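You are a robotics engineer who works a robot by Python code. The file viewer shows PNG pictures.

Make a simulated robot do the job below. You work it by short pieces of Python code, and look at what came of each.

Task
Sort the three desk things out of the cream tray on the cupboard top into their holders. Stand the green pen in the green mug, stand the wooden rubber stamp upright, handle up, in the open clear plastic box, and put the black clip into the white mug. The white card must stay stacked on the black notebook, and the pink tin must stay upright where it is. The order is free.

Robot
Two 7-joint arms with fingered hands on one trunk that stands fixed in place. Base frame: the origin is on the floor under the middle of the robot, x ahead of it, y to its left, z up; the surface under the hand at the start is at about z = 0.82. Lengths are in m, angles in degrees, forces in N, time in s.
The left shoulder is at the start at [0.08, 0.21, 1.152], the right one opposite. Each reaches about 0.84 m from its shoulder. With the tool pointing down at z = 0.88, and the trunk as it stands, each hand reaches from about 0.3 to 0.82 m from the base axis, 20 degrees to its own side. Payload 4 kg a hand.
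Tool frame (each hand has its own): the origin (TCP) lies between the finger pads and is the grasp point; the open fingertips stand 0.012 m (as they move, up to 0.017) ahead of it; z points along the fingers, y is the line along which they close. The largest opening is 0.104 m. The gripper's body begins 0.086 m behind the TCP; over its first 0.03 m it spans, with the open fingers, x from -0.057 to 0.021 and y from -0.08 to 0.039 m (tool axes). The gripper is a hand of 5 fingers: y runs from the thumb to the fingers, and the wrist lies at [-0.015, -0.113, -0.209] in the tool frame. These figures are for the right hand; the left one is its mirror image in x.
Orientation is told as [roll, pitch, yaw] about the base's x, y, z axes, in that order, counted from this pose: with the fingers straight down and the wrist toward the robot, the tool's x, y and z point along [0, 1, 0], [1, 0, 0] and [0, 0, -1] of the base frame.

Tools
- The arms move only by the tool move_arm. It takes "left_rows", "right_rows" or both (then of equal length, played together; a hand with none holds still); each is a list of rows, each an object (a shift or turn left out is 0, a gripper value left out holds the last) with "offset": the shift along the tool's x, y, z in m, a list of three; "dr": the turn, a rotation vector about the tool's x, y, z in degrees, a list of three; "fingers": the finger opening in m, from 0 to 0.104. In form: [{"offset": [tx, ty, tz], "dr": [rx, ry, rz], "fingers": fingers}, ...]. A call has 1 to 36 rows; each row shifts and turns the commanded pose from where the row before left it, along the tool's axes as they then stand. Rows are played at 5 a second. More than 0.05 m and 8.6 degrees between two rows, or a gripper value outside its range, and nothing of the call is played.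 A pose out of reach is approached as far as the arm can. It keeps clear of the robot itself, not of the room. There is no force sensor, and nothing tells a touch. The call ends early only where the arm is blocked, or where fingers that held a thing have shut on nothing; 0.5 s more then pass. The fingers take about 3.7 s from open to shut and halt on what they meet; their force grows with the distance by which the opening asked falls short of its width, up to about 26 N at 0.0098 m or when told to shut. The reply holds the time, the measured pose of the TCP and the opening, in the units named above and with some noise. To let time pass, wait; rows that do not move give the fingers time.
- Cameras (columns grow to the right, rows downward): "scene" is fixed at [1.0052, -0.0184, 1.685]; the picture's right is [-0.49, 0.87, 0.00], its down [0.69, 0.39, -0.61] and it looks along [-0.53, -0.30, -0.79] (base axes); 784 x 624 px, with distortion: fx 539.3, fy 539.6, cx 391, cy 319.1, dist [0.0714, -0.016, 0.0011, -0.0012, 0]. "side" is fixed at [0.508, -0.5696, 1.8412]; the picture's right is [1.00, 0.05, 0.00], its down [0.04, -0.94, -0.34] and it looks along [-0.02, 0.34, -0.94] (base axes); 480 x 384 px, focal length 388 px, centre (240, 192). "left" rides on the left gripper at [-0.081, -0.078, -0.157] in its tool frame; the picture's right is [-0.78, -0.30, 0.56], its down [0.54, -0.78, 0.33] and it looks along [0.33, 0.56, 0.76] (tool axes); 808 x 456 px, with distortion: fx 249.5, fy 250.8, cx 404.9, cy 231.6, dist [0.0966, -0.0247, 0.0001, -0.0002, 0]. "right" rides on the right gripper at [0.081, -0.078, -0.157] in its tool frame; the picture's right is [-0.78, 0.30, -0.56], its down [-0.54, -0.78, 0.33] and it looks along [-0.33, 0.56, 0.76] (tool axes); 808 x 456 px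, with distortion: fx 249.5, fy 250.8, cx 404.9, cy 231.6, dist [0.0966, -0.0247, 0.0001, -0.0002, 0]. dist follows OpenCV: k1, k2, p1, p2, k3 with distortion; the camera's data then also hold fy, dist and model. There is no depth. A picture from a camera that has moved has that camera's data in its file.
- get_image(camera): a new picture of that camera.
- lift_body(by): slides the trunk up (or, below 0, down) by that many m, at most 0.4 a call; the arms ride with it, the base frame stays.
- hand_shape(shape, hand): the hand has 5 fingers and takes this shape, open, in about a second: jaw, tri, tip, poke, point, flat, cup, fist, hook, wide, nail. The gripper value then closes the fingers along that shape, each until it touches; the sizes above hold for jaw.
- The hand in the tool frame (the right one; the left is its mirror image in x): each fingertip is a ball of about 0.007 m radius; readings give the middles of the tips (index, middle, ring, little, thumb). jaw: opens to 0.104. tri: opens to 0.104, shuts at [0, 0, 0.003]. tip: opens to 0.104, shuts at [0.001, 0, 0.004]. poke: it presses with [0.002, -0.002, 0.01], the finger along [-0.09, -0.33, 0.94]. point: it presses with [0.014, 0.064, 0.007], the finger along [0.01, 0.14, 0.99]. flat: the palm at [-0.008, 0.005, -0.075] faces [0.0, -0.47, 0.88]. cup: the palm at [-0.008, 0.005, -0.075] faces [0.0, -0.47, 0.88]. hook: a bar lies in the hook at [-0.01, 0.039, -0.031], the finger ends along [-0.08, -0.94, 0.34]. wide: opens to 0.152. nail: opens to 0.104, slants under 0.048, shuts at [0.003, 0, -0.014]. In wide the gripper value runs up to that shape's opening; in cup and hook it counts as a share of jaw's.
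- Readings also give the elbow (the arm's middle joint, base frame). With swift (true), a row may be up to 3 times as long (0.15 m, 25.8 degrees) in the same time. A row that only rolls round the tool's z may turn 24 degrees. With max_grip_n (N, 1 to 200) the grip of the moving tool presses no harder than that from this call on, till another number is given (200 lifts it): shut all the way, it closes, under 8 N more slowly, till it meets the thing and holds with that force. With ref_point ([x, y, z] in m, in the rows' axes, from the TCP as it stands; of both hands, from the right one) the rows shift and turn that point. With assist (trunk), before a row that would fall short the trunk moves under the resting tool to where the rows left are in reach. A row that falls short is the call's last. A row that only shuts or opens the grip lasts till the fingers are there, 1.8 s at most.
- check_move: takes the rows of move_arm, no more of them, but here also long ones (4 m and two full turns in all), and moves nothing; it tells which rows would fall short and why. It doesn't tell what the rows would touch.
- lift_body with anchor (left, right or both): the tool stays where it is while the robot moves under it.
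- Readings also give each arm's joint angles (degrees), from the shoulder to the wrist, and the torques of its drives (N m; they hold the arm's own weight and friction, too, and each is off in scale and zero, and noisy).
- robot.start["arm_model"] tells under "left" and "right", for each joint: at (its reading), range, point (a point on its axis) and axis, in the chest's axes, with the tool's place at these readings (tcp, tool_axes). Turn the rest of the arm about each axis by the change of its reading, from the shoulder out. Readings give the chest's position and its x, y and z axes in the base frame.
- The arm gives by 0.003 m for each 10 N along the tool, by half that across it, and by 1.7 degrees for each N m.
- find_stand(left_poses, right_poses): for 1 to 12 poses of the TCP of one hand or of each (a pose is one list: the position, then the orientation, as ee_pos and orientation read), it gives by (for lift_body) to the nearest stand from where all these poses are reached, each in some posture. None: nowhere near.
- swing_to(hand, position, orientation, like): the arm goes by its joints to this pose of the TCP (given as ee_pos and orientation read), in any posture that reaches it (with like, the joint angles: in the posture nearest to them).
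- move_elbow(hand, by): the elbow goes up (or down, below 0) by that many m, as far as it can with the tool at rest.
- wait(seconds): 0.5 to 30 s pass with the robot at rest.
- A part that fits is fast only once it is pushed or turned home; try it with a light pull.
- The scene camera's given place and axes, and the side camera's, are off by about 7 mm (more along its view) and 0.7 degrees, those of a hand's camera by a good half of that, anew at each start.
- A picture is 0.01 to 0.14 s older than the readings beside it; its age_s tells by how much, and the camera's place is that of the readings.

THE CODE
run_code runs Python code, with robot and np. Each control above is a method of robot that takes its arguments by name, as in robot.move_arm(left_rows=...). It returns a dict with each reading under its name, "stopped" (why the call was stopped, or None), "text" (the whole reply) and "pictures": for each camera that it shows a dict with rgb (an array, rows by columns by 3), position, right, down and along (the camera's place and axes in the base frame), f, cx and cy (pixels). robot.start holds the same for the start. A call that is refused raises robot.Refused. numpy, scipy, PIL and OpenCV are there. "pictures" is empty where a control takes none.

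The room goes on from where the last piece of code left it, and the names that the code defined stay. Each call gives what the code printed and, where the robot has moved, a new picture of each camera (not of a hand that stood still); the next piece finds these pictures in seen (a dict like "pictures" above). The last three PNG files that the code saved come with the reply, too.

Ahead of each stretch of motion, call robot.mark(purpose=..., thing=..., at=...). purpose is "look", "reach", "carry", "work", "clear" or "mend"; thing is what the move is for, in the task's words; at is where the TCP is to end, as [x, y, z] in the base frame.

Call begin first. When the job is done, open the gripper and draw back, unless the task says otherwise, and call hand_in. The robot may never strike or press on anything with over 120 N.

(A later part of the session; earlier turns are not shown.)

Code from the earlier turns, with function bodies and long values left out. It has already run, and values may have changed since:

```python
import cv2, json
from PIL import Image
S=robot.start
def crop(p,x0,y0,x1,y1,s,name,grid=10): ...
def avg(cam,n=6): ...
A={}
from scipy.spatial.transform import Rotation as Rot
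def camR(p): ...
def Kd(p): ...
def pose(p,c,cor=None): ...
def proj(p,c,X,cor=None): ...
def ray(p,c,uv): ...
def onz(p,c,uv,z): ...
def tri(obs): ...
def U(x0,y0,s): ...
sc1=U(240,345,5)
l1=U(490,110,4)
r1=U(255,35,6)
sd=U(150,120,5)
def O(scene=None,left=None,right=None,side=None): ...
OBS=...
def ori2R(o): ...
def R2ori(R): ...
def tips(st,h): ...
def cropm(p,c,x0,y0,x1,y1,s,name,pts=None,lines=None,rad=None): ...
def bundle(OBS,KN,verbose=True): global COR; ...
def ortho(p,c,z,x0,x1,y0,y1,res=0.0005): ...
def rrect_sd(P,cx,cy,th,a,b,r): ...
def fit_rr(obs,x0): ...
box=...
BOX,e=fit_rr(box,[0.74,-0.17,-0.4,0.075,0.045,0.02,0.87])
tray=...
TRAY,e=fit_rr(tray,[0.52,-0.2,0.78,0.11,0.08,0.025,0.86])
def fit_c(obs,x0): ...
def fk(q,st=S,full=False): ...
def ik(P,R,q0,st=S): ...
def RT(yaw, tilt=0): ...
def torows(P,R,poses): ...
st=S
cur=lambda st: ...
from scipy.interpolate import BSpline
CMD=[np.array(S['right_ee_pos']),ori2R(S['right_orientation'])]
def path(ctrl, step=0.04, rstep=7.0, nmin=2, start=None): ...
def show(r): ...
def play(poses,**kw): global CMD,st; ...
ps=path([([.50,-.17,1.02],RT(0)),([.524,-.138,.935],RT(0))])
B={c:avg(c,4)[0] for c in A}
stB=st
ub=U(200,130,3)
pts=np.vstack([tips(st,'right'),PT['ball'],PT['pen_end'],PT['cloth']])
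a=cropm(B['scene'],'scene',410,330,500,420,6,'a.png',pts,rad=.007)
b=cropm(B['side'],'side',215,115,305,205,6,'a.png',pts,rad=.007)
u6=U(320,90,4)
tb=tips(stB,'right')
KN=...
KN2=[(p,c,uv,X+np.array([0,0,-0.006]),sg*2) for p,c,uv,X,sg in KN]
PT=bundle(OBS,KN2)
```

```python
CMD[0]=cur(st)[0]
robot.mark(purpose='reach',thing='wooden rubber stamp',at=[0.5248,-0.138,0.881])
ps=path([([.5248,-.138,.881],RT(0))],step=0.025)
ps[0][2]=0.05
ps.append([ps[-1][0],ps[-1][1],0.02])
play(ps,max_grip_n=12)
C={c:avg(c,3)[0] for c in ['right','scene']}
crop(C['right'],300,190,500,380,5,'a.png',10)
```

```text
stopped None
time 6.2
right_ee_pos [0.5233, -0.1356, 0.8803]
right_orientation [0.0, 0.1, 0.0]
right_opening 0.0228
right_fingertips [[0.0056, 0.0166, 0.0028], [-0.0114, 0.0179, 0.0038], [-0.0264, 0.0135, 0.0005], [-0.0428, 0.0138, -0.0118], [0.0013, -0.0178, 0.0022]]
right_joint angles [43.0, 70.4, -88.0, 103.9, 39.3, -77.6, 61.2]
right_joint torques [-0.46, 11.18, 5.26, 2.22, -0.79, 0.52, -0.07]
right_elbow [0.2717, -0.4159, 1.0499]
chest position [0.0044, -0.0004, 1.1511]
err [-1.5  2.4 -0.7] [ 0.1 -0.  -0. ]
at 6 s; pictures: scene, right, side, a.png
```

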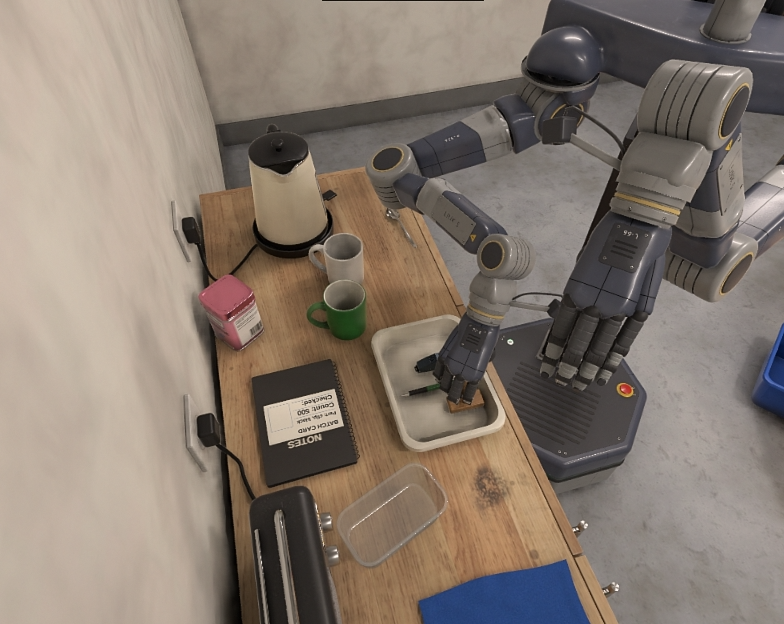

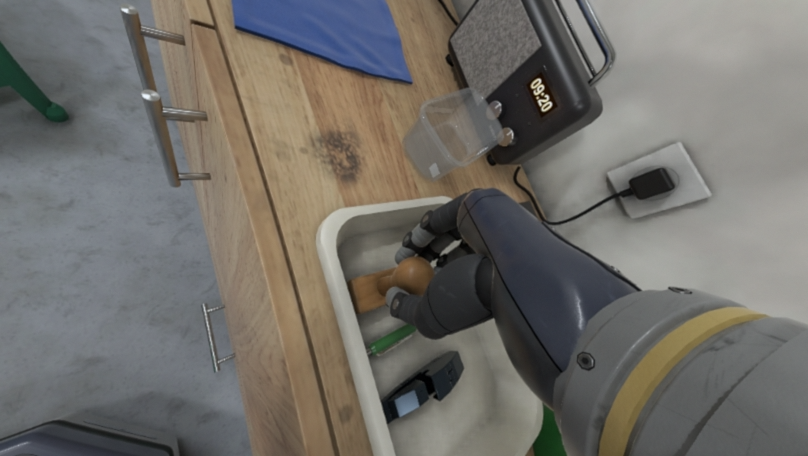

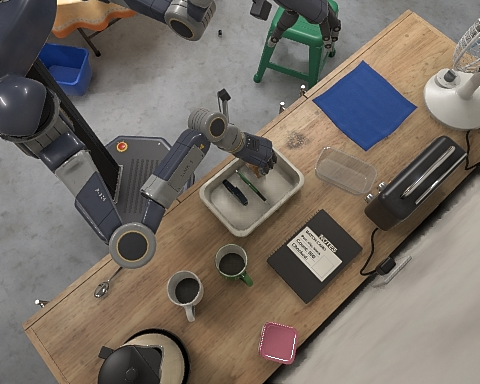

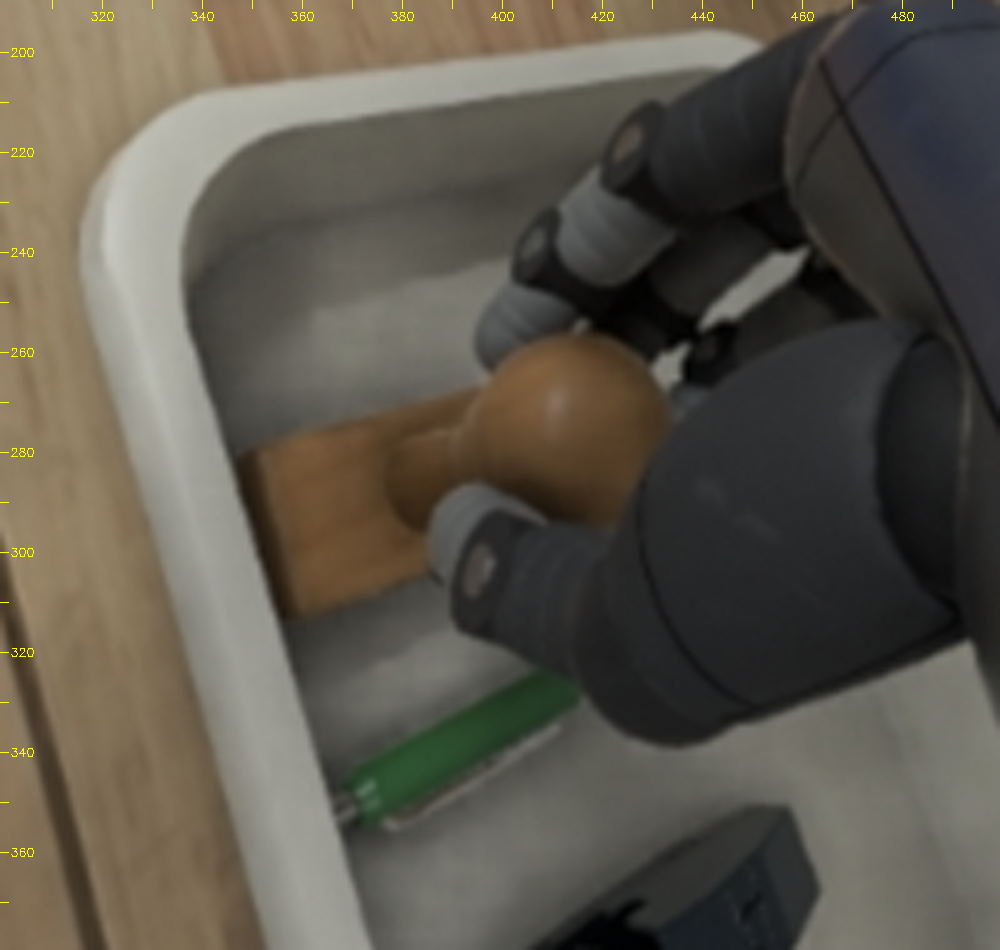

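```python
pts=np.vstack([tips(st,'right')])
L=[[PT[k] for k in ['sA','sB','sC','sD','sA']],[PT['pen_end'],PT['pen_tip']]]
def circ(p,c,X,rad):
    t,R=pose(p,c); v=X-t; v/=np.linalg.norm(v); a=np.cross(v,[0.3,0.2,1]);a/=np.linalg.norm(a);b=np.cross(v,a)
    th=np.linspace(0,2*np.pi,30); return X+rad*(np.outer(np.cos(th),a)+np.outer(np.sin(th),b))
cropm(C['right'],'right',330,220,460,370,6,'a.png',pts,L+[circ(C['right'],'right',PT['ball'],.0158)],rad=.007)
C['side']=avg('side',4)[0]
a=cropm(C['scene'],'scene',420,345,500,425,7,'b.png',pts,L+[circ(C['scene'],'scene',PT['ball'],.0158)],rad=.007)
b=cropm(C['side'],'side',215,115,295,195,7,'b.png',pts,L+[circ(C['side'],'side',PT['ball'],.0158)],rad=.007)
Image.fromarray(np.hstack([a,b])).save('b.png')
P,R=cur(st); bt=R.T@(PT['ball']-P); print(bt,np.linalg.norm(np.array(st['right_fingertips'])-bt,axis=1))
```

```text
[-0.005   0.0013  0.0007] [0.0187 0.018  0.0246 0.0417 0.0202]
at 6 s; pictures: a.png, b.png
```

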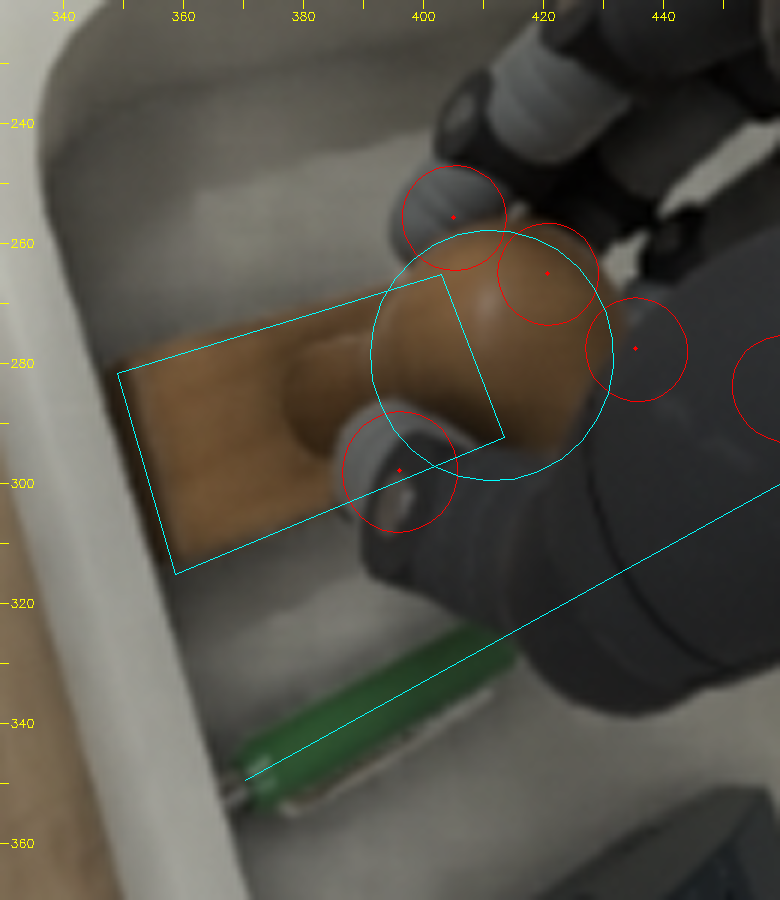

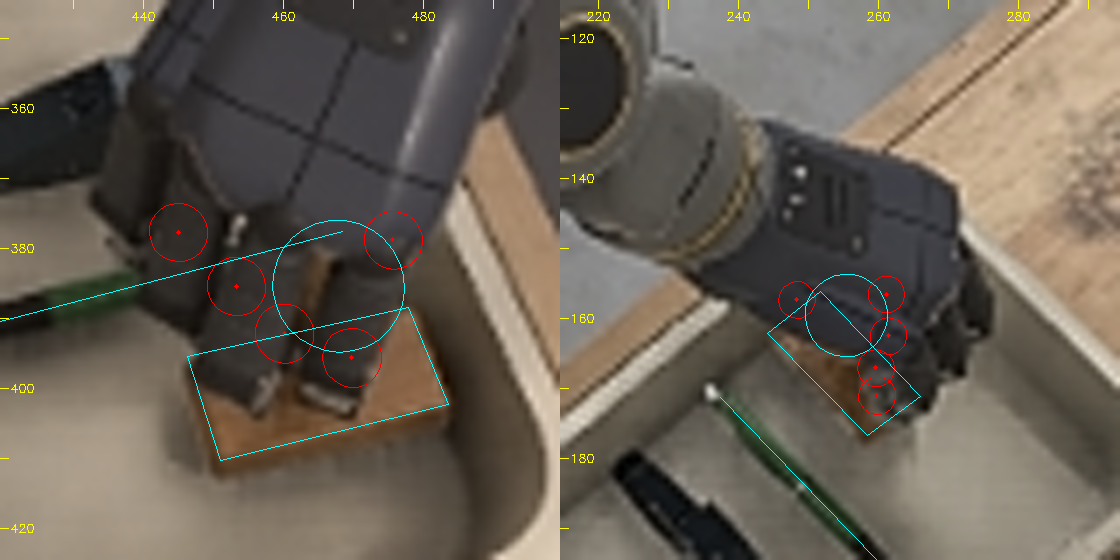

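```python
stC=st
robot.mark(purpose='carry',thing='wooden rubber stamp',at=[0.756,-0.144,0.881])
ps=path([([.526,-.139,.92],RT(0)),([.545,-.14,.955],RT(2))],step=0.025)
play(ps)
D={c:avg(c,3)[0] for c in A}
def held(Xw,st0,st1):
    P0,R0_=cur(st0);P1,R1=cur(st1); return (np.atleast_2d(Xw)-P0)@R0_@R1.T+P1
def stampview(D,st):
    sb=held([PT[k] for k in ['sA','sB','sC','sD','sA']],stC,st); bl=held(PT['ball'],stC,st)[0]
    a=cropm(D['right'],'right',330,230,460,350,5,'a.png',None,[sb,circ(D['right'],'right',bl,.0158)])
    u,v=proj(D['scene'],'scene',bl)[0].astype(int)
    b=cropm(D['scene'],'scene',u-70,v-40,u+60,v+80,5,'a.png',None,[sb,circ(D['scene'],'scene',bl,.0158)])
    Image.fromarray(np.hstack([a,b])).save('a.png')
stampview(D,st)
```

```text
stopped None
time 8.0
right_ee_pos [0.5439, -0.1387, 0.9527]
right_orientation [0.3, 0.1, 2.2]
right_opening 0.0198
right_fingertips [[0.0069, 0.015, 0.0042], [-0.0106, 0.0167, 0.0033], [-0.0268, 0.0109, 0.0003], [-0.0423, 0.0124, -0.0124], [0.0, -0.0184, 0.0026]]
right_joint angles [40.4, 78.7, -77.7, 100.7, 50.8, -82.1, 54.3]
right_joint torques [-0.62, 11.18, 5.03, 1.3, -0.88, 0.67, -0.03]
right_elbow [0.2886, -0.4169, 1.087]
chest position [0.0045, -0.0004, 1.1507]
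err [-1.1  1.3 -2.3] [ 0.1005  0.2998 -0.1997]
at 8 s; pictures: scene, right, side, a.png
```

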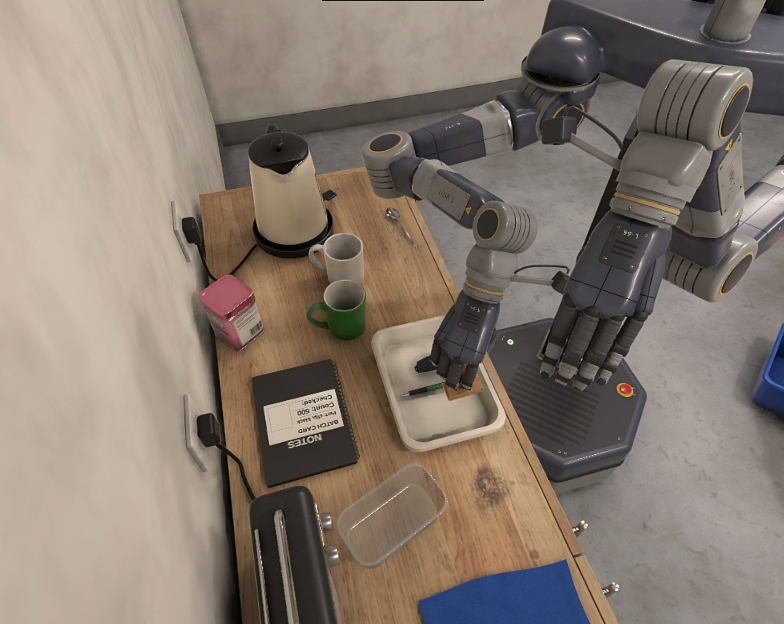

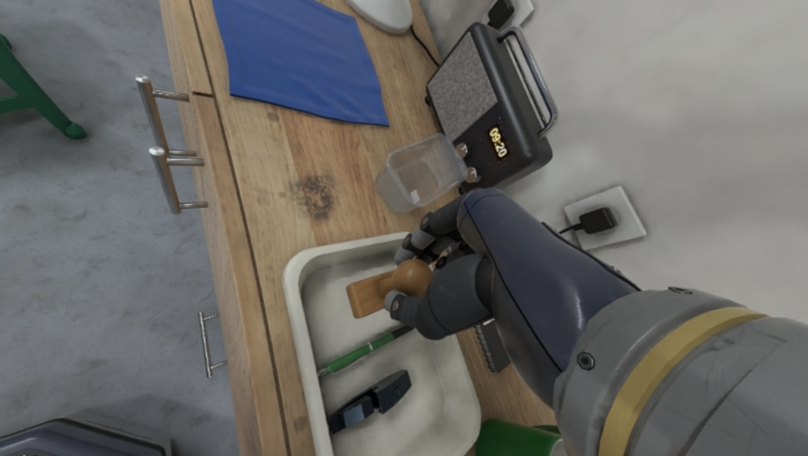

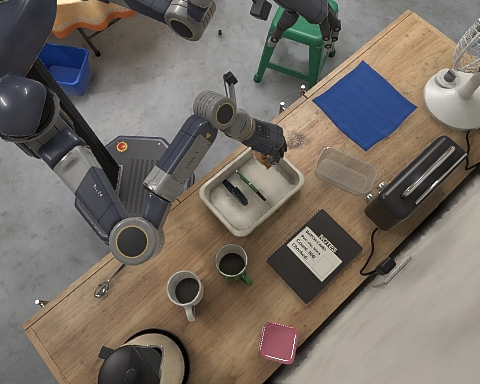

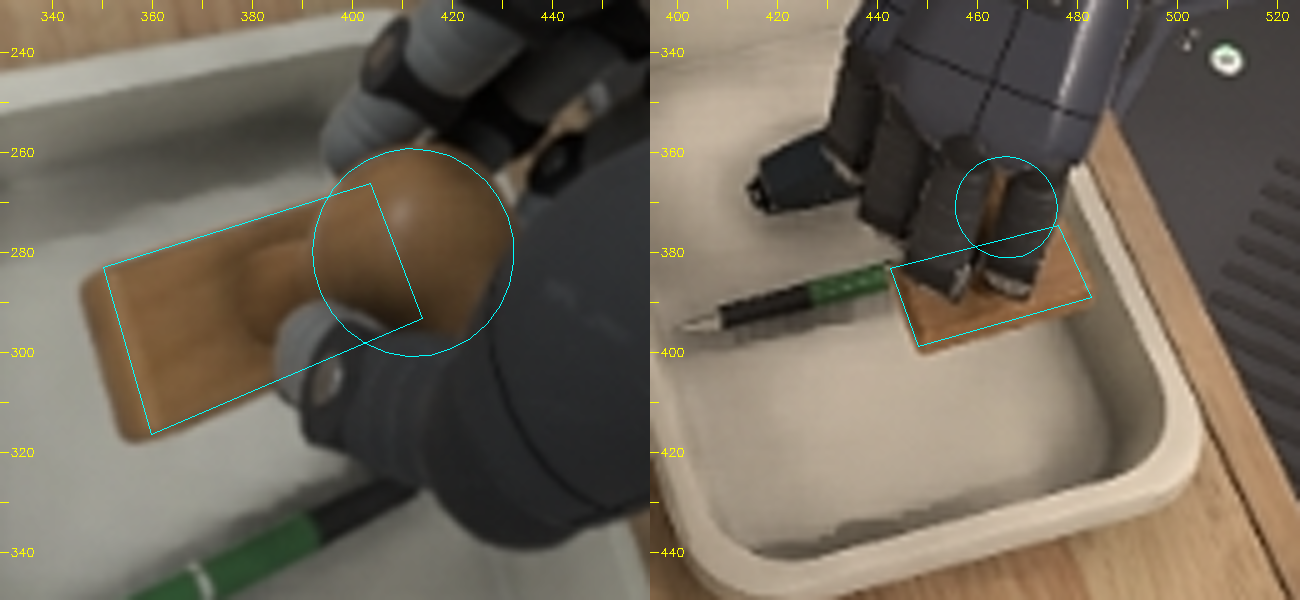

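```python
BOX,e=fit_rr(box,BOX); print(BOX,e)
fl=[('scene',sc1(*q)) for q in [(560,918),(700,815),(840,710),(880,697),(930,745),(980,830),(543,955)]]+[('left',l1(*q)) for q in [(92,340),(100,500),(140,308),(200,298),(228,320),(245,420)]]+[('right',r1(*q)) for q in [(200,247),(295,241),(385,250),(430,290)]]+[('side',sd(*q)) for q in [(845,235),(880,195),(960,230),(1050,272),(1083,305),(1070,345)]]
FL,e=fit_rr(fl,[.766,-.152,-.42,.07,.035,.02,.82]); print(FL,e)
ps=path([([.60,-.141,.975],RT(7)),([.755,-.143,.975],RT(21)),([.755,-.143,.935],RT(21)),([.755,-.143,.892],RT(21))],step=0.035)
for p in ps: print(p[0])
if abs(FL[6]-0.817)<0.008:
    play(ps)
    D={c:avg(c,3)[0] for c in A}; stampview(D,st)
```

```text
[ 0.7672 -0.1525 -0.4266  0.0784  0.0431  0.0247  0.8708] 0.0019039298055584957
[ 0.7679 -0.1522 -0.4454  0.0695  0.0336  0.0201  0.8154] 0.0013019154533187936
[ 0.5569 -0.1402  0.959 ]
[ 0.5812 -0.1406  0.9655]
[ 0.612  -0.1411  0.9709]
[ 0.6433 -0.1415  0.974 ]
[ 0.6746 -0.142   0.975 ]
[ 0.706  -0.1424  0.9742]
[ 0.737  -0.1428  0.9696]
[ 0.755  -0.143   0.9485]
[ 0.755  -0.143   0.9202]
[ 0.755  -0.143   0.9014]
[ 0.755 -0.143  0.892]
stopped None
time 11.3
right_ee_pos [0.7549, -0.1416, 0.8908]
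right_orientation [0.3, -0.1, 21.0]
right_opening 0.0186
right_fingertips [[0.0053, 0.0166, 0.0035], [-0.012, 0.017, 0.003], [-0.0268, 0.0109, 0.0003], [-0.0423, 0.0124, -0.0124], [0.0, -0.0201, 0.0023]]
right_joint angles [11.6, 79.3, -66.9, 28.2, 69.9, -54.1, -8.6]
right_joint torques [-0.49, 17.93, 2.51, 3.05, 0.0, 0.84, 0.0]
right_elbow [0.3651, -0.2876, 1.0884]
chest position [0.0036, -0.0013, 1.1522]
err [-0.1  1.4 -1.2] [-0.1     0.3    -0.0003]
at 11 s; pictures: scene, right, side, a.png
```

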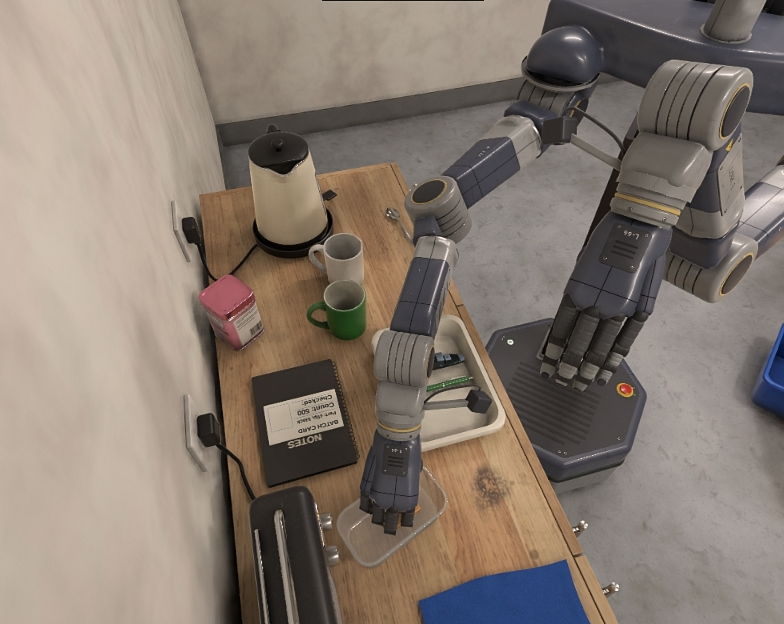

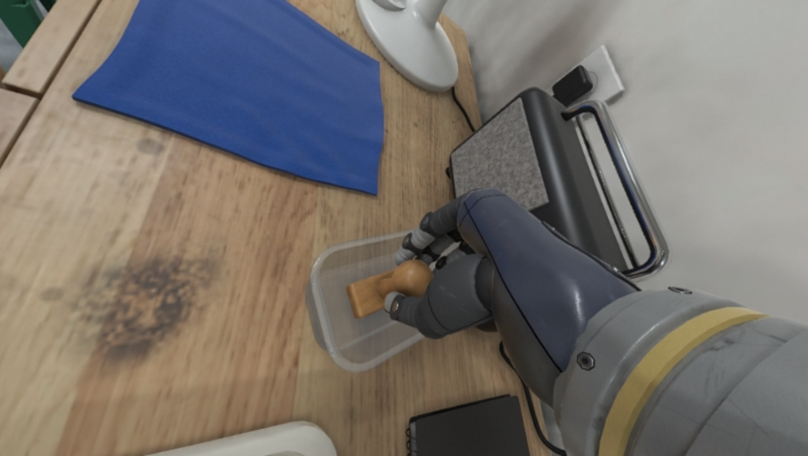

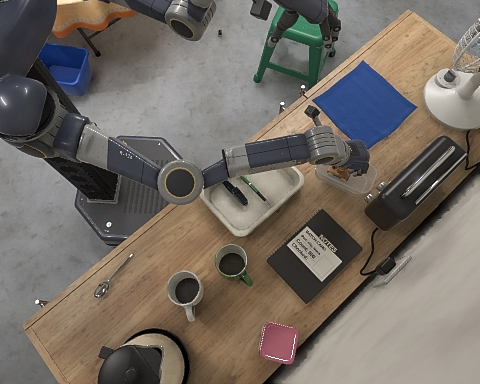

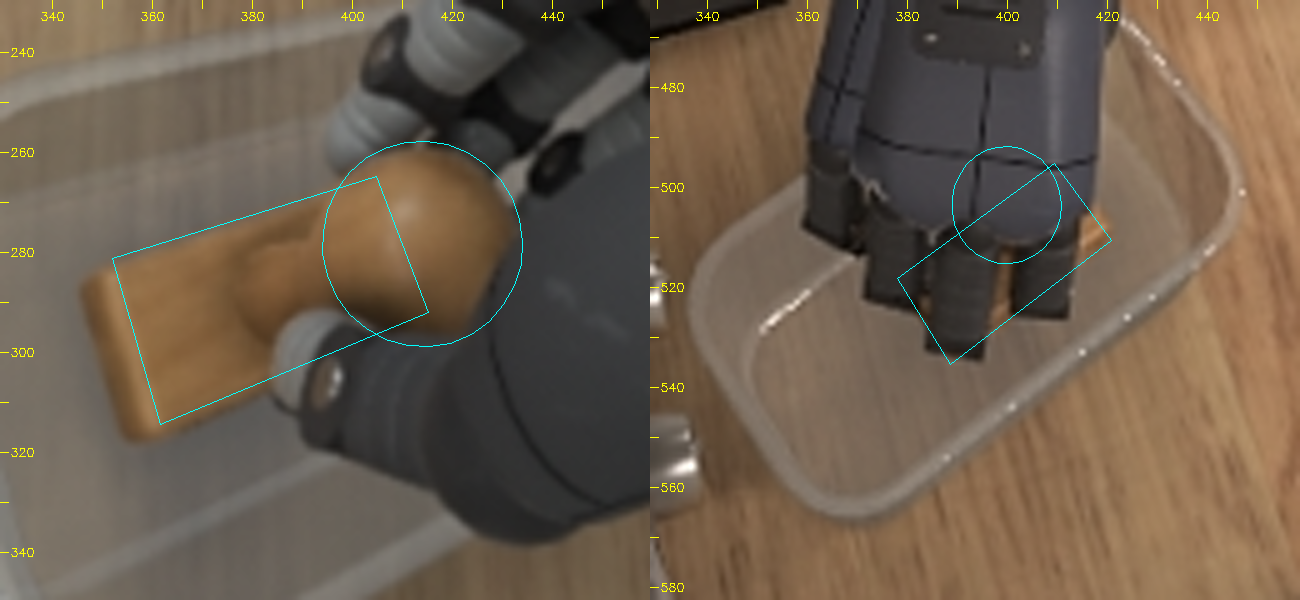

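```python
ps=path([([.755,-.143,.8782],RT(21))],step=0.012)
play(ps)
E={c:avg(c,2)[0] for c in ['right','scene']}; stampview(E,st)
robot.mark(purpose='clear',thing='wooden rubber stamp',at=[0.71,-0.15,0.955])
ps=[[CMD[0],CMD[1],0.048]]+path([([.755,-.143,.935],RT(21)),([.71,-.15,.955],RT(24,-4))],step=0.03)
play(ps)
E={c:avg(c,3)[0] for c in A}
crop(E['scene'],320,440,470,580,6,'b.png')
```

```text
stopped None
time 12.2
right_ee_pos [0.7533, -0.1417, 0.8791]
right_orientation [0.3, -0.1, 21.0]
right_opening 0.0182
right_fingertips [[0.0053, 0.0166, 0.0035], [-0.012, 0.017, 0.003], [-0.0268, 0.0109, 0.0003], [-0.0423, 0.0124, -0.0124], [0.0, -0.0201, 0.0023]]
right_joint angles [11.3, 78.1, -66.7, 27.3, 69.7, -52.9, -9.4]
right_joint torques [-0.24, 18.14, 2.56, 3.0, 0.17, 0.93, -0.03]
right_elbow [0.3612, -0.2856, 1.085]
chest position [0.0034, -0.0013, 1.1522]
err [-1.7  1.3  0.9] [-0.1     0.3    -0.0003]
stopped None
time 15.2
right_ee_pos [0.7079, -0.1492, 0.9527]
right_orientation [-4.1, -0.2, 24.1]
right_opening 0.047
right_fingertips [[0.0056, 0.0305, 0.0033], [-0.011, 0.0309, 0.0037], [-0.0266, 0.0308, 0.0003], [-0.0429, 0.0339, -0.0135], [0.0002, -0.0328, 0.0043]]
right_joint angles [23.0, 82.4, -70.7, 52.4, 66.6, -63.2, 1.8]
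right_joint torques [-0.92, 17.3, 5.11, 1.69, -0.03, 0.8, -0.09]
right_elbow [0.3433, -0.3445, 1.1052]
chest position [0.0034, -0.0014, 1.1518]
err [-2.1  0.8 -2.3] [-0.2066 -0.0998 -0.0856]
at 15 s; pictures: scene, right, side, a.png, b.png
```

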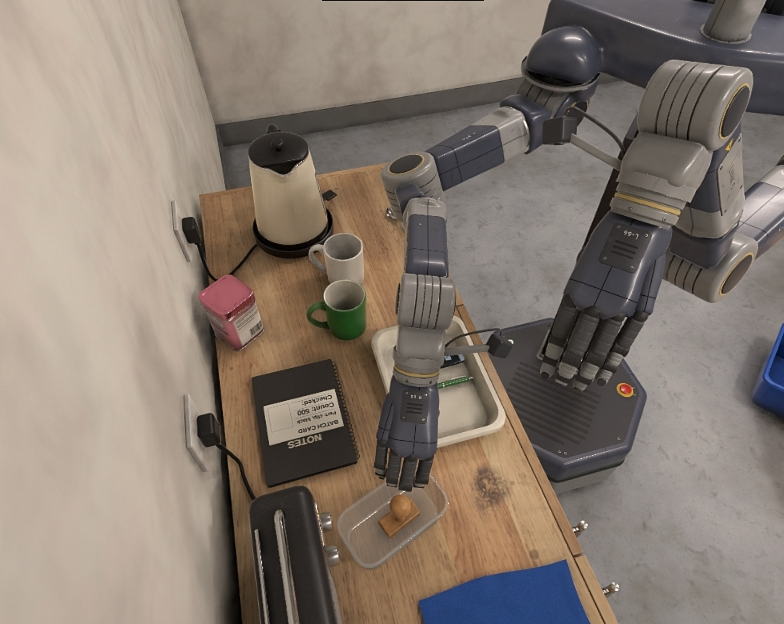

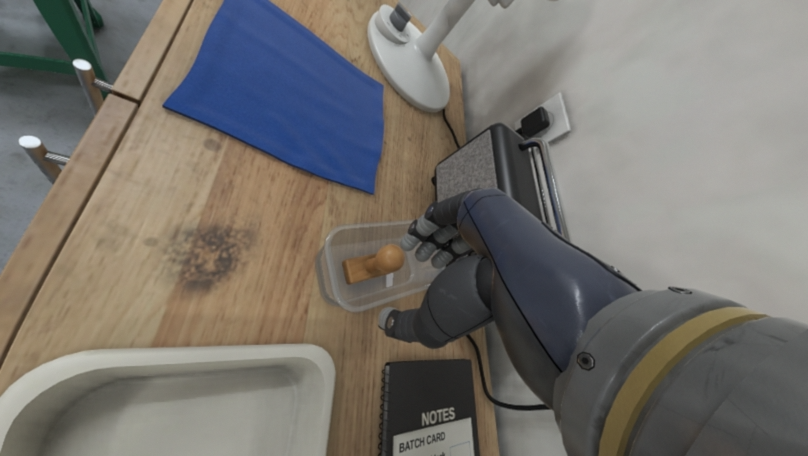

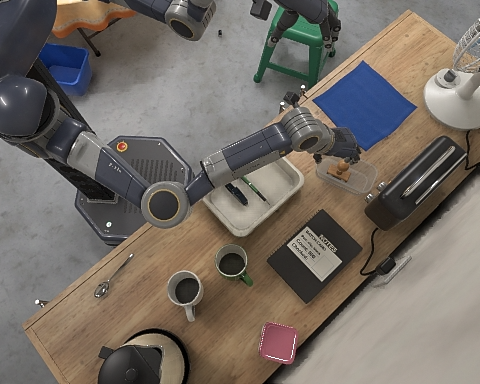

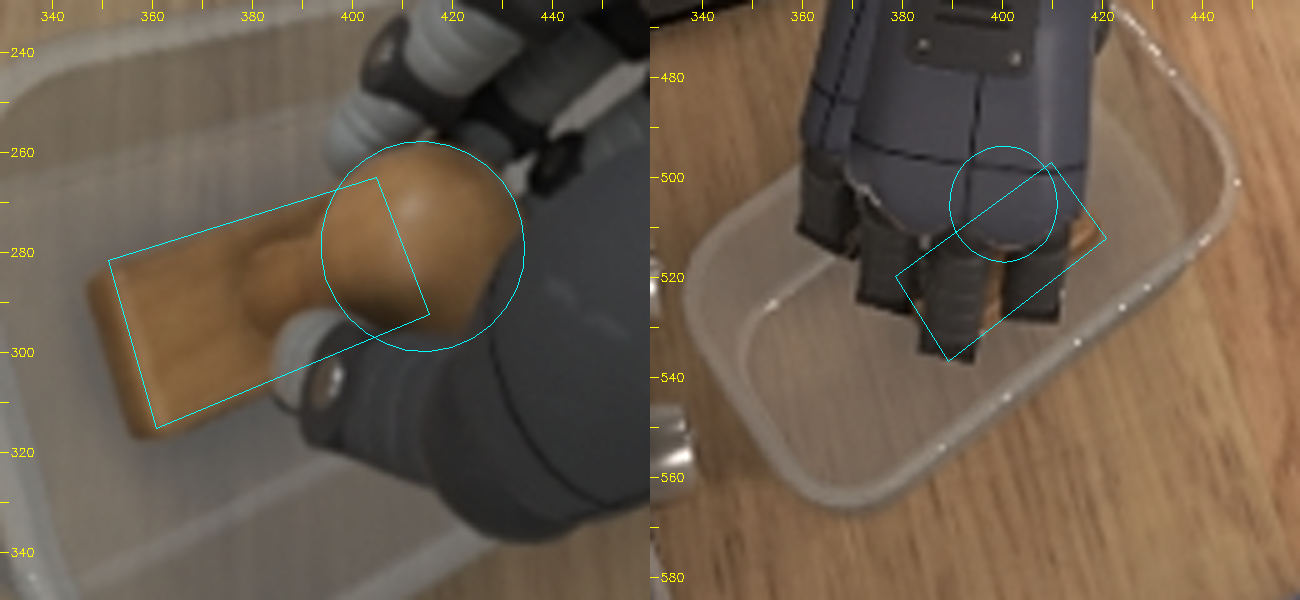

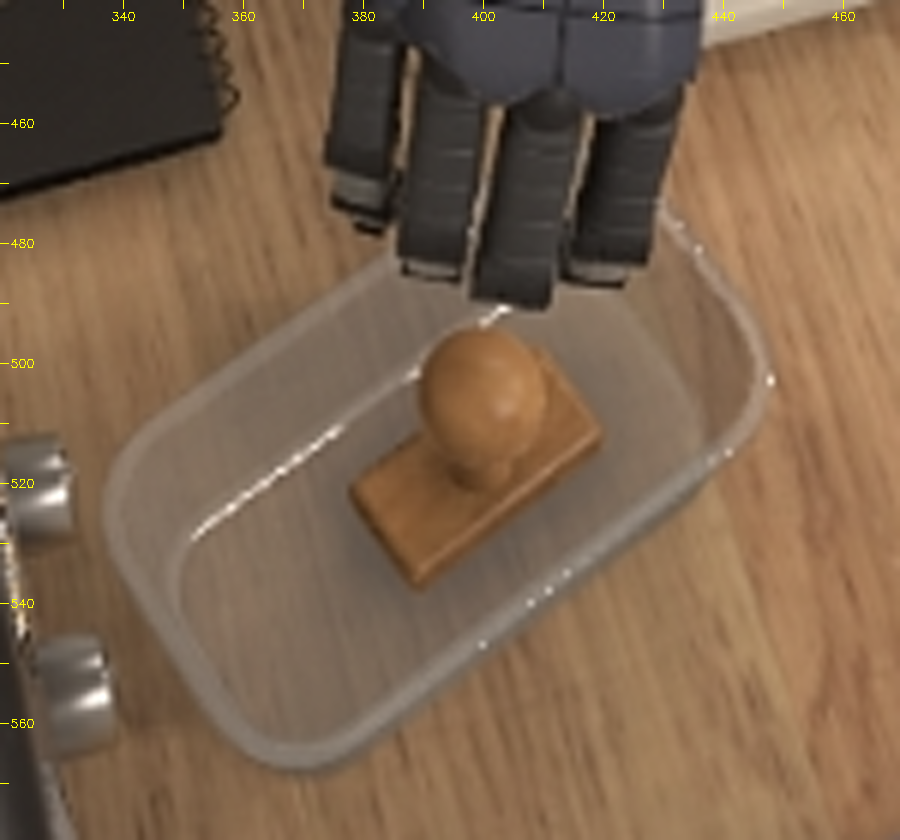

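```python
uu=np.array([1,1,0])/np.sqrt(2); ww=np.array([1,-1,0])/np.sqrt(2); zz=np.array([0,0,1.])
views=[(A[c],c) for c in A]+[(B['right'],'right'),(C['right'],'right')]
us=np.arange(.15,.21,.001); ws=np.arange(.42,.55,.001); zs=np.arange(.815,.865,.001)
G=np.stack(np.meshgrid(us,ws,zs,indexing='ij'),-1); X=G[...,0:1]*uu+G[...,1:2]*ww+G[...,2:3]*zz
cnt=np.zeros(G.shape[:3])
from scipy import ndimage as ndi
for p,c in views:
    im=p['rgb'].astype(float); m=((im.mean(2)<75)|(im[...,2]>im[...,0]+5)).astype(np.uint8)
    m=cv2.morphologyEx(m,cv2.MORPH_CLOSE,np.ones((3,3),np.uint8)).astype(float)
    uv=proj(p,c,X.reshape(-1,3)); cnt+=(ndi.map_coordinates(m,[uv[:,1],uv[:,0]],order=1)>0.2).reshape(cnt.shape)
H=cnt>=6
for j in range(0,len(ws),4):
    h=H[:,j,:]
    if h.any(): print(round(ws[j],3),'u',us[h.any(1)][[0,-1]],'z',zs[h.any(0)][[0,-1]])
crop(C['right'],370,335,480,435,6,'a.png'); crop(B['right'],335,330,445,430,6,'b.png')
Image.fromarray(np.hstack([np.array(Image.open('a.png')),np.array(Image.open('b.png'))])).save('a.png')
Image.fromarray(cv2.resize(np.vstack([H.sum(0).T[::-1],H.sum(2)]).astype(np.uint8)*8,None,fx=7,fy=7,interpolation=0)).save('b.png')
crop(A['scene'],405,340,475,385,14,'c.png')
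TRAY,e=fit_rr(tray,TRAY);print(TRAY, TRAY[:2]@uu[:2],TRAY[:2]@ww[:2])
for k in ['pen_end','pen_ring','pen_gb','pen_bs','pen_tip']: print(k,PT[k]@uu,PT[k]@ww)
```

```text
0.44 u [0.175 0.199] z [0.828 0.841]
0.444 u [0.171 0.191] z [0.819 0.845]
0.448 u [0.171 0.198] z [0.815 0.861]
0.452 u [0.171 0.198] z [0.815 0.865]
0.456 u [0.171 0.199] z [0.815 0.865]
0.46 u [0.171 0.191] z [0.815 0.845]
0.464 u [0.171 0.191] z [0.815 0.846]
0.468 u [0.17  0.191] z [0.815 0.849]
0.472 u [0.17  0.191] z [0.815 0.847]
0.476 u [0.17  0.192] z [0.815 0.846]
0.48 u [0.17  0.192] z [0.815 0.844]
0.484 u [0.169 0.193] z [0.815 0.854]
0.488 u [0.169 0.193] z [0.815 0.858]
0.492 u [0.169 0.193] z [0.815 0.859]
0.496 u [0.169 0.191] z [0.815 0.86 ]
0.5 u [0.169 0.193] z [0.815 0.858]
0.504 u [0.17  0.193] z [0.815 0.856]
0.508 u [0.17  0.192] z [0.815 0.855]
0.512 u [0.17  0.192] z [0.815 0.853]
0.516 u [0.17  0.191] z [0.815 0.849]
0.52 u [0.171 0.19 ] z [0.815 0.845]
0.524 u [0.172 0.19 ] z [0.815 0.84 ]
0.528 u [0.172 0.188] z [0.815 0.835]
0.532 u [0.176 0.187] z [0.815 0.829]
[ 0.5173 -0.2041  0.7748  0.1153  0.08    0.0267  0.8533] 0.2214531057519884 0.5100917300782324
pen_end 0.22791820423719847 0.44596222154920817
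pen_ring 0.22814588962735075 0.4957611306027603
pen_gb 0.22752952571759347 0.5275835358590217
pen_bs 0.2278083314896438 0.560650137654587
pen_tip 0.22754235614290041 0.5774697041662462
at 15 s; pictures: a.png, b.png, c.png
```

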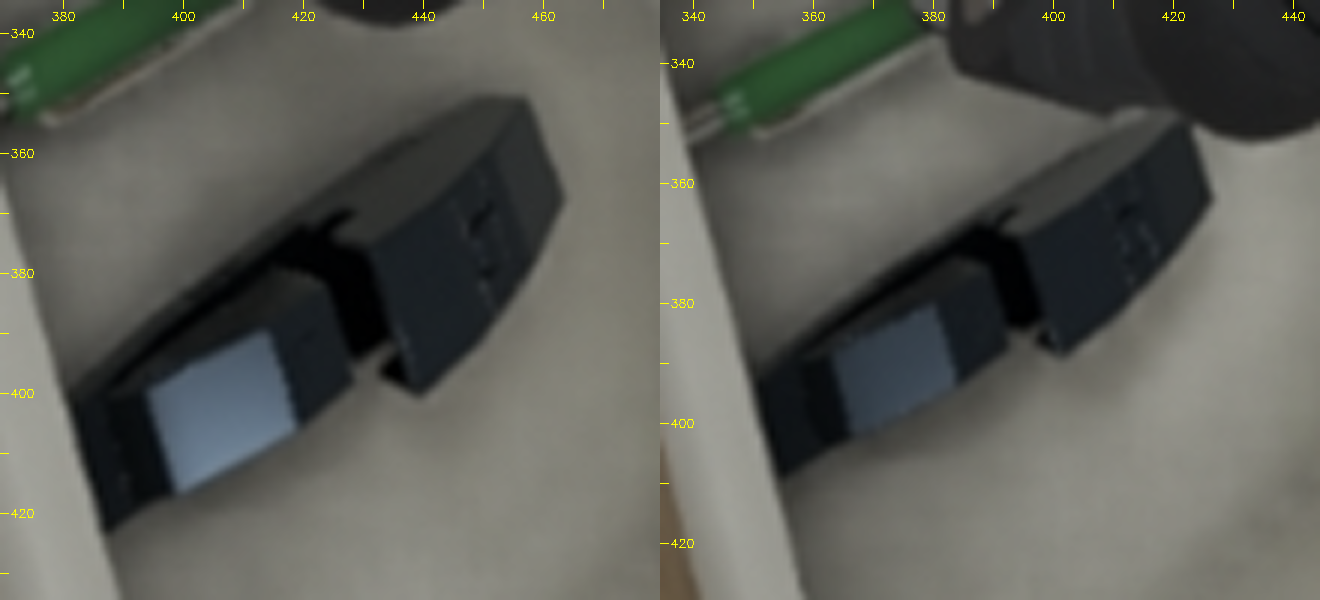

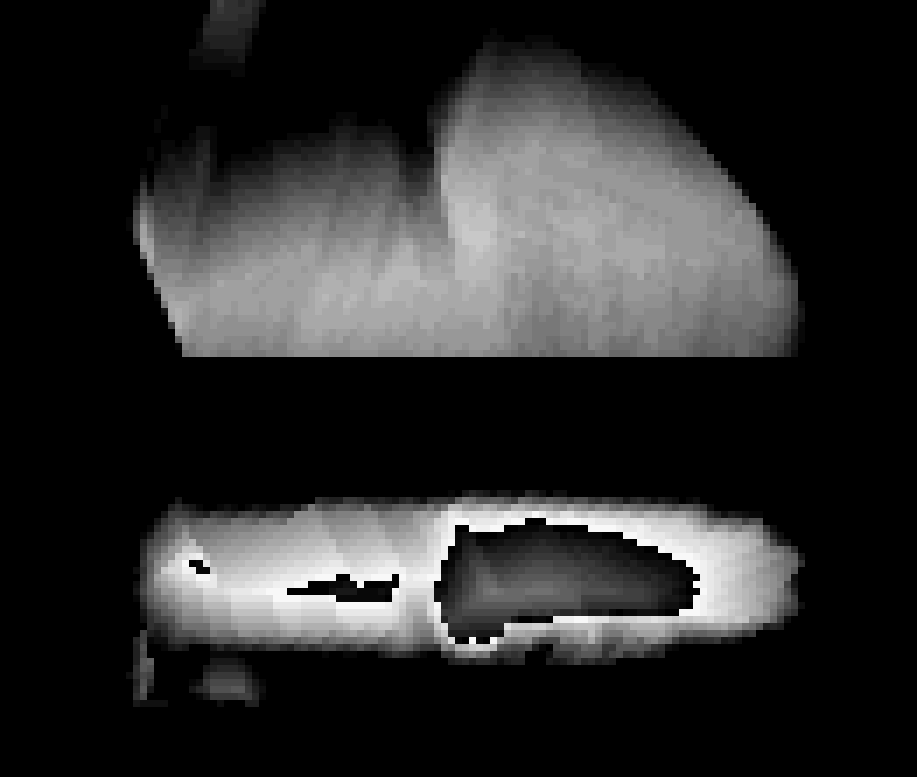

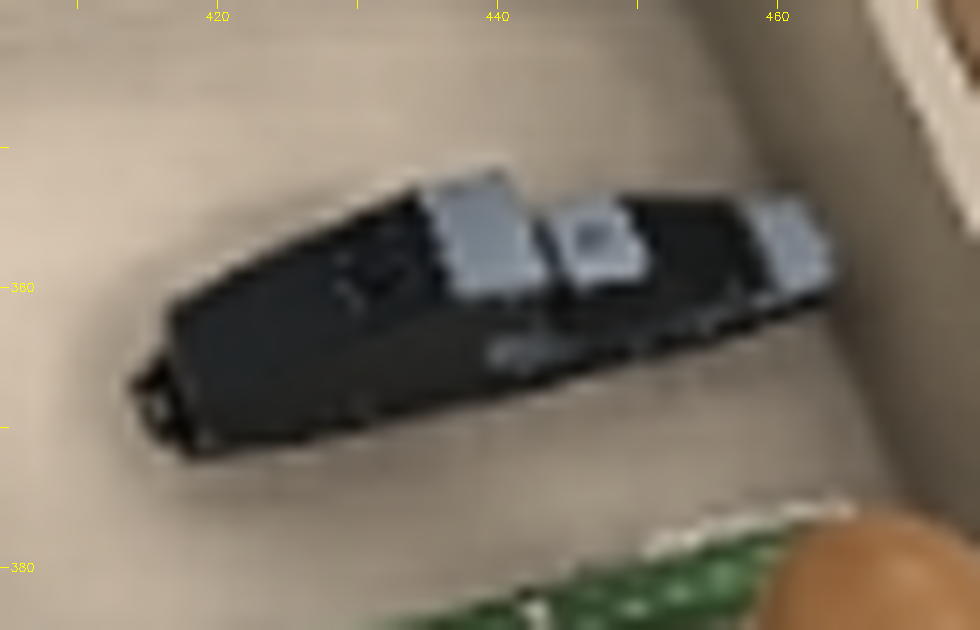

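```python
robot.mark(purpose='reach',thing='black clip',at=[0.468,-0.212,0.832])
st=robot.hand_shape(shape='tip',hand='right'); show(st)
F={c:avg(c,3)[0] for c in A}; pts=tips(st,'right')
a=cropm(F['scene'],'scene',350,380,470,500,5,'a.png',pts,rad=.007)
b=cropm(F['side'],'side',270,90,390,210,5,'a.png',pts,rad=.007)
Image.fromarray(np.hstack([a,b])).save('a.png')
cropm(F['left'],'left',440,120,700,330,4,'b.png',pts,rad=.007);
```

```text
stopped None
time 16.1
right_ee_pos [0.708, -0.1491, 0.9529]
right_orientation [-4.1, -0.2, 24.1]
right_opening 0.0921
right_fingertips [[0.0, 0.0577, 0.002], [-0.0094, -0.005, -0.0458], [-0.0256, -0.0068, -0.049], [-0.0371, -0.0088, -0.0564], [-0.0007, -0.0584, 0.0021]]
right_joint angles [23.0, 82.4, -70.7, 52.4, 66.7, -63.2, 1.8]
right_joint torques [-0.09, 16.88, 4.39, 1.7, -0.1, 0.93, -0.04]
right_elbow [0.3466, -0.3411, 1.1072]
chest position [0.0033, -0.0015, 1.1518]
at 16 s; pictures: scene, right, side, a.png, b.png
```

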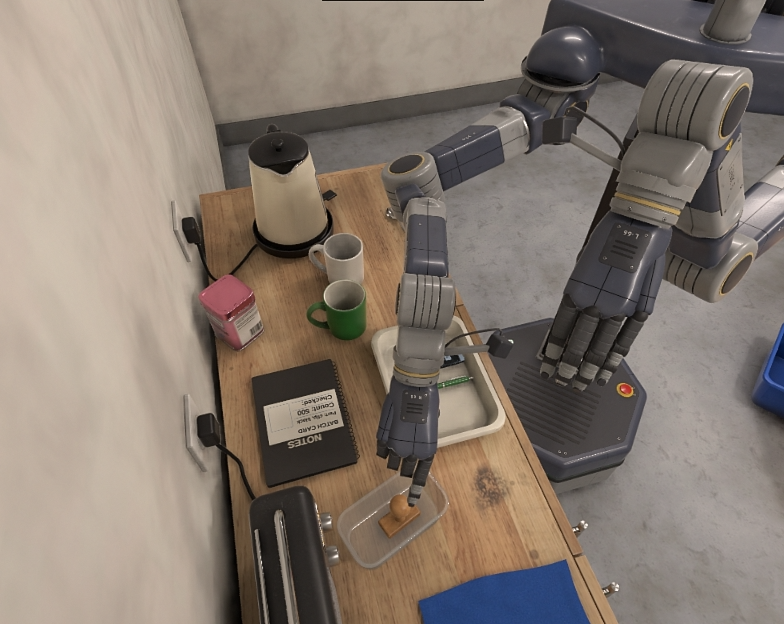

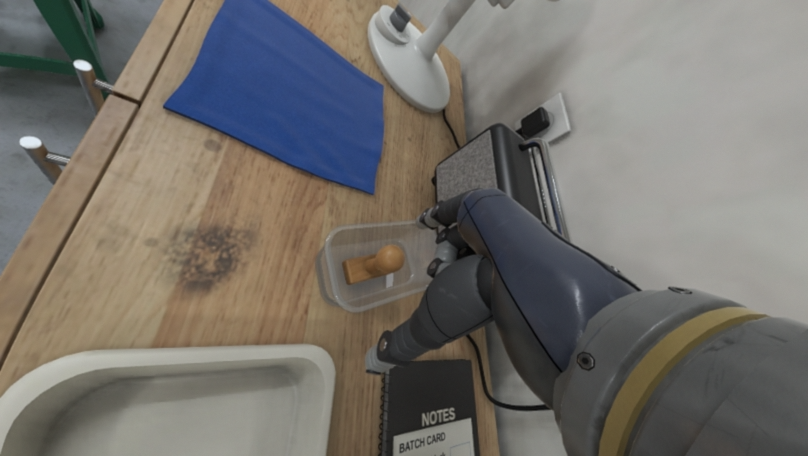

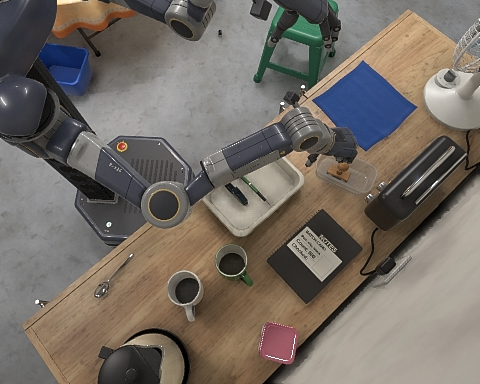

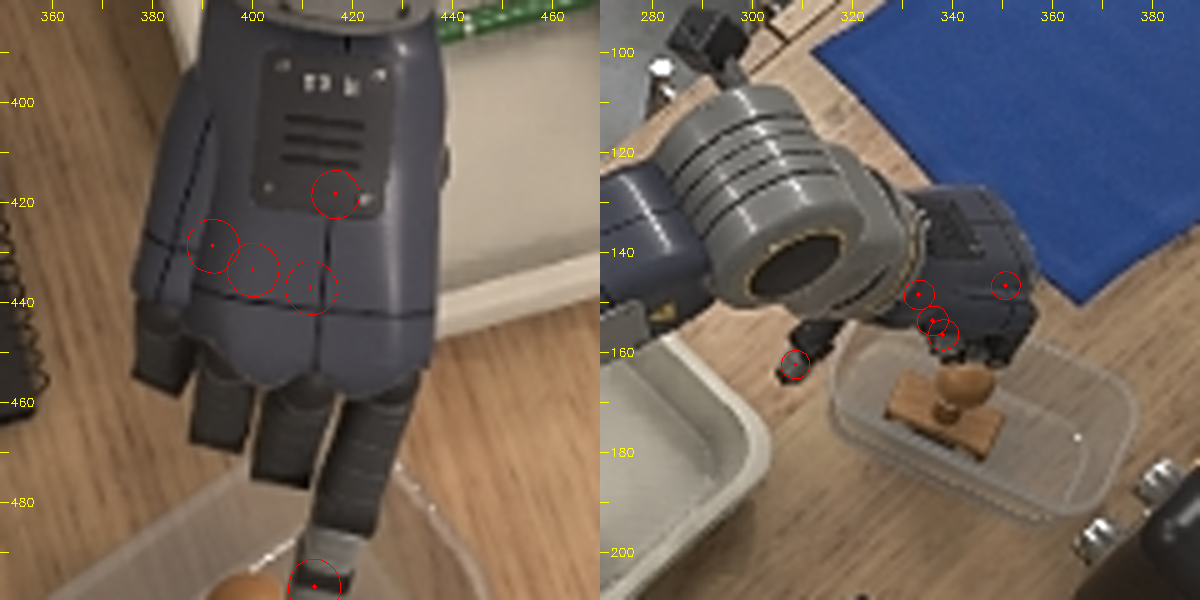

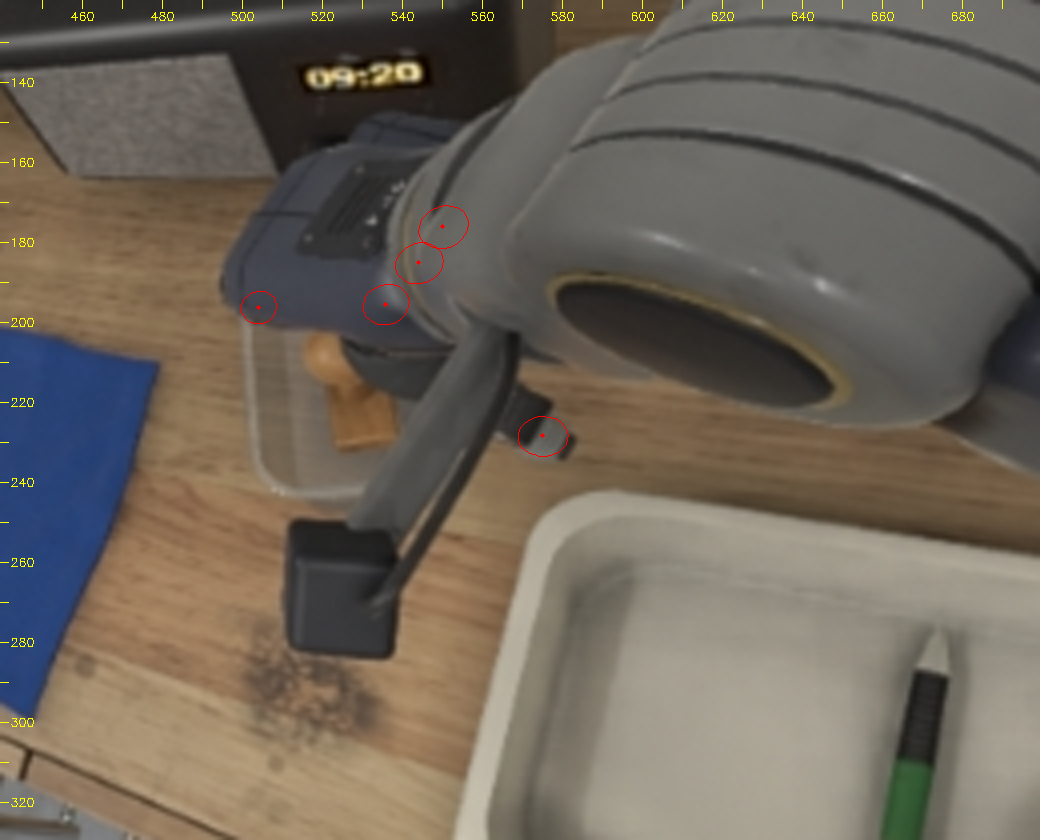

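```python
def W(u,w,z): return u*uu+w*ww+z*zz
# the arm settles about this far from my running aim
CMD[0]=CMD[0]+np.array([-0.0012,0.0012,-0.001])
Rc=RT(45,-42); gc=W(.181,.493,.834)-Rc@np.array([.001,0,.003]); print(gc)
robot.mark(purpose='reach',thing='black clip',at=gc.tolist())
ps=path([(gc+[.03,.01,.115],RT(43,-38)),(gc+[0,0,.045],Rc)],step=0.035)
ps[0][2]=0.037
r=robot.check_move(right_rows=torows(*CMD,ps+[[gc,Rc]])); print(r['text'])
if r['text'].startswith('every'):
    play(ps)
    F={c:avg(c,4)[0] for c in A}; stF=st
clipL=[[W(.181+s*.010,w,z) for w,z in [(.441,.819),(.531,.819),(.531,.828),(.505,.845),(.484,.848),(.484,.83),(.475,.837),(.441,.826),(.441,.819)]] for s in(-1,1)]
def views4(F,center,pts,L,name='a.png',half={'scene':50,'side':40,'left':75,'right':75}):
    ims=[]
    for c in ['scene','side','left','right']:
        h=half[c]; Hh,Ww=F[c]['rgb'].shape[:2]; u,v=proj(F[c],c,center)[0]
        u=int(np.clip(u,h,Ww-h)); v=int(np.clip(v,h,Hh-h))
        ims.append(cv2.resize(cropm(F[c],c,u-h,v-h,u+h,v+h,300/h,name,pts,L,rad=.007),(600,600)))
    Image.fromarray(np.vstack([np.hstack(ims[:2]),np.hstack(ims[2:])])).save(name)
views4(F,gc+[0,0,.02],tips(st,'right')[[0,4]],clipL+[[PT['pen_end'],PT['pen_tip']]])
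```

```text
[ 0.4757 -0.2197  0.8369]
every row is in reach
right fingertips at the last pose, as now bent (base frame): [[0.519, -0.179, 0.835], [0.456, -0.205, 0.877], [0.46, -0.214, 0.892], [0.461, -0.217, 0.904], [0.435, -0.263, 0.835]]
stopped None
time 19.5
right_ee_pos [0.4778, -0.2184, 0.8817]
right_orientation [-41.9, -0.1, 45.0]
right_opening 0.0329
right_fingertips [[-0.0003, 0.0242, 0.005], [-0.0091, -0.0042, -0.0475], [-0.0251, -0.0066, -0.0557], [-0.036, -0.0076, -0.0618], [0.0004, -0.0263, 0.0029]]
right_joint angles [67.1, 69.7, -107.7, 124.2, 13.6, -62.8, 15.0]
right_joint torques [-0.81, 9.64, 4.88, 2.62, -0.91, 0.42, -0.05]
right_elbow [0.1735, -0.4804, 1.0519]
chest position [0.0032, -0.0023, 1.1511]
err [ 2.104   1.3234 -0.1986] [-0.0744  0.1     0.0668]
at 19 s; pictures: scene, right, side, a.png
```

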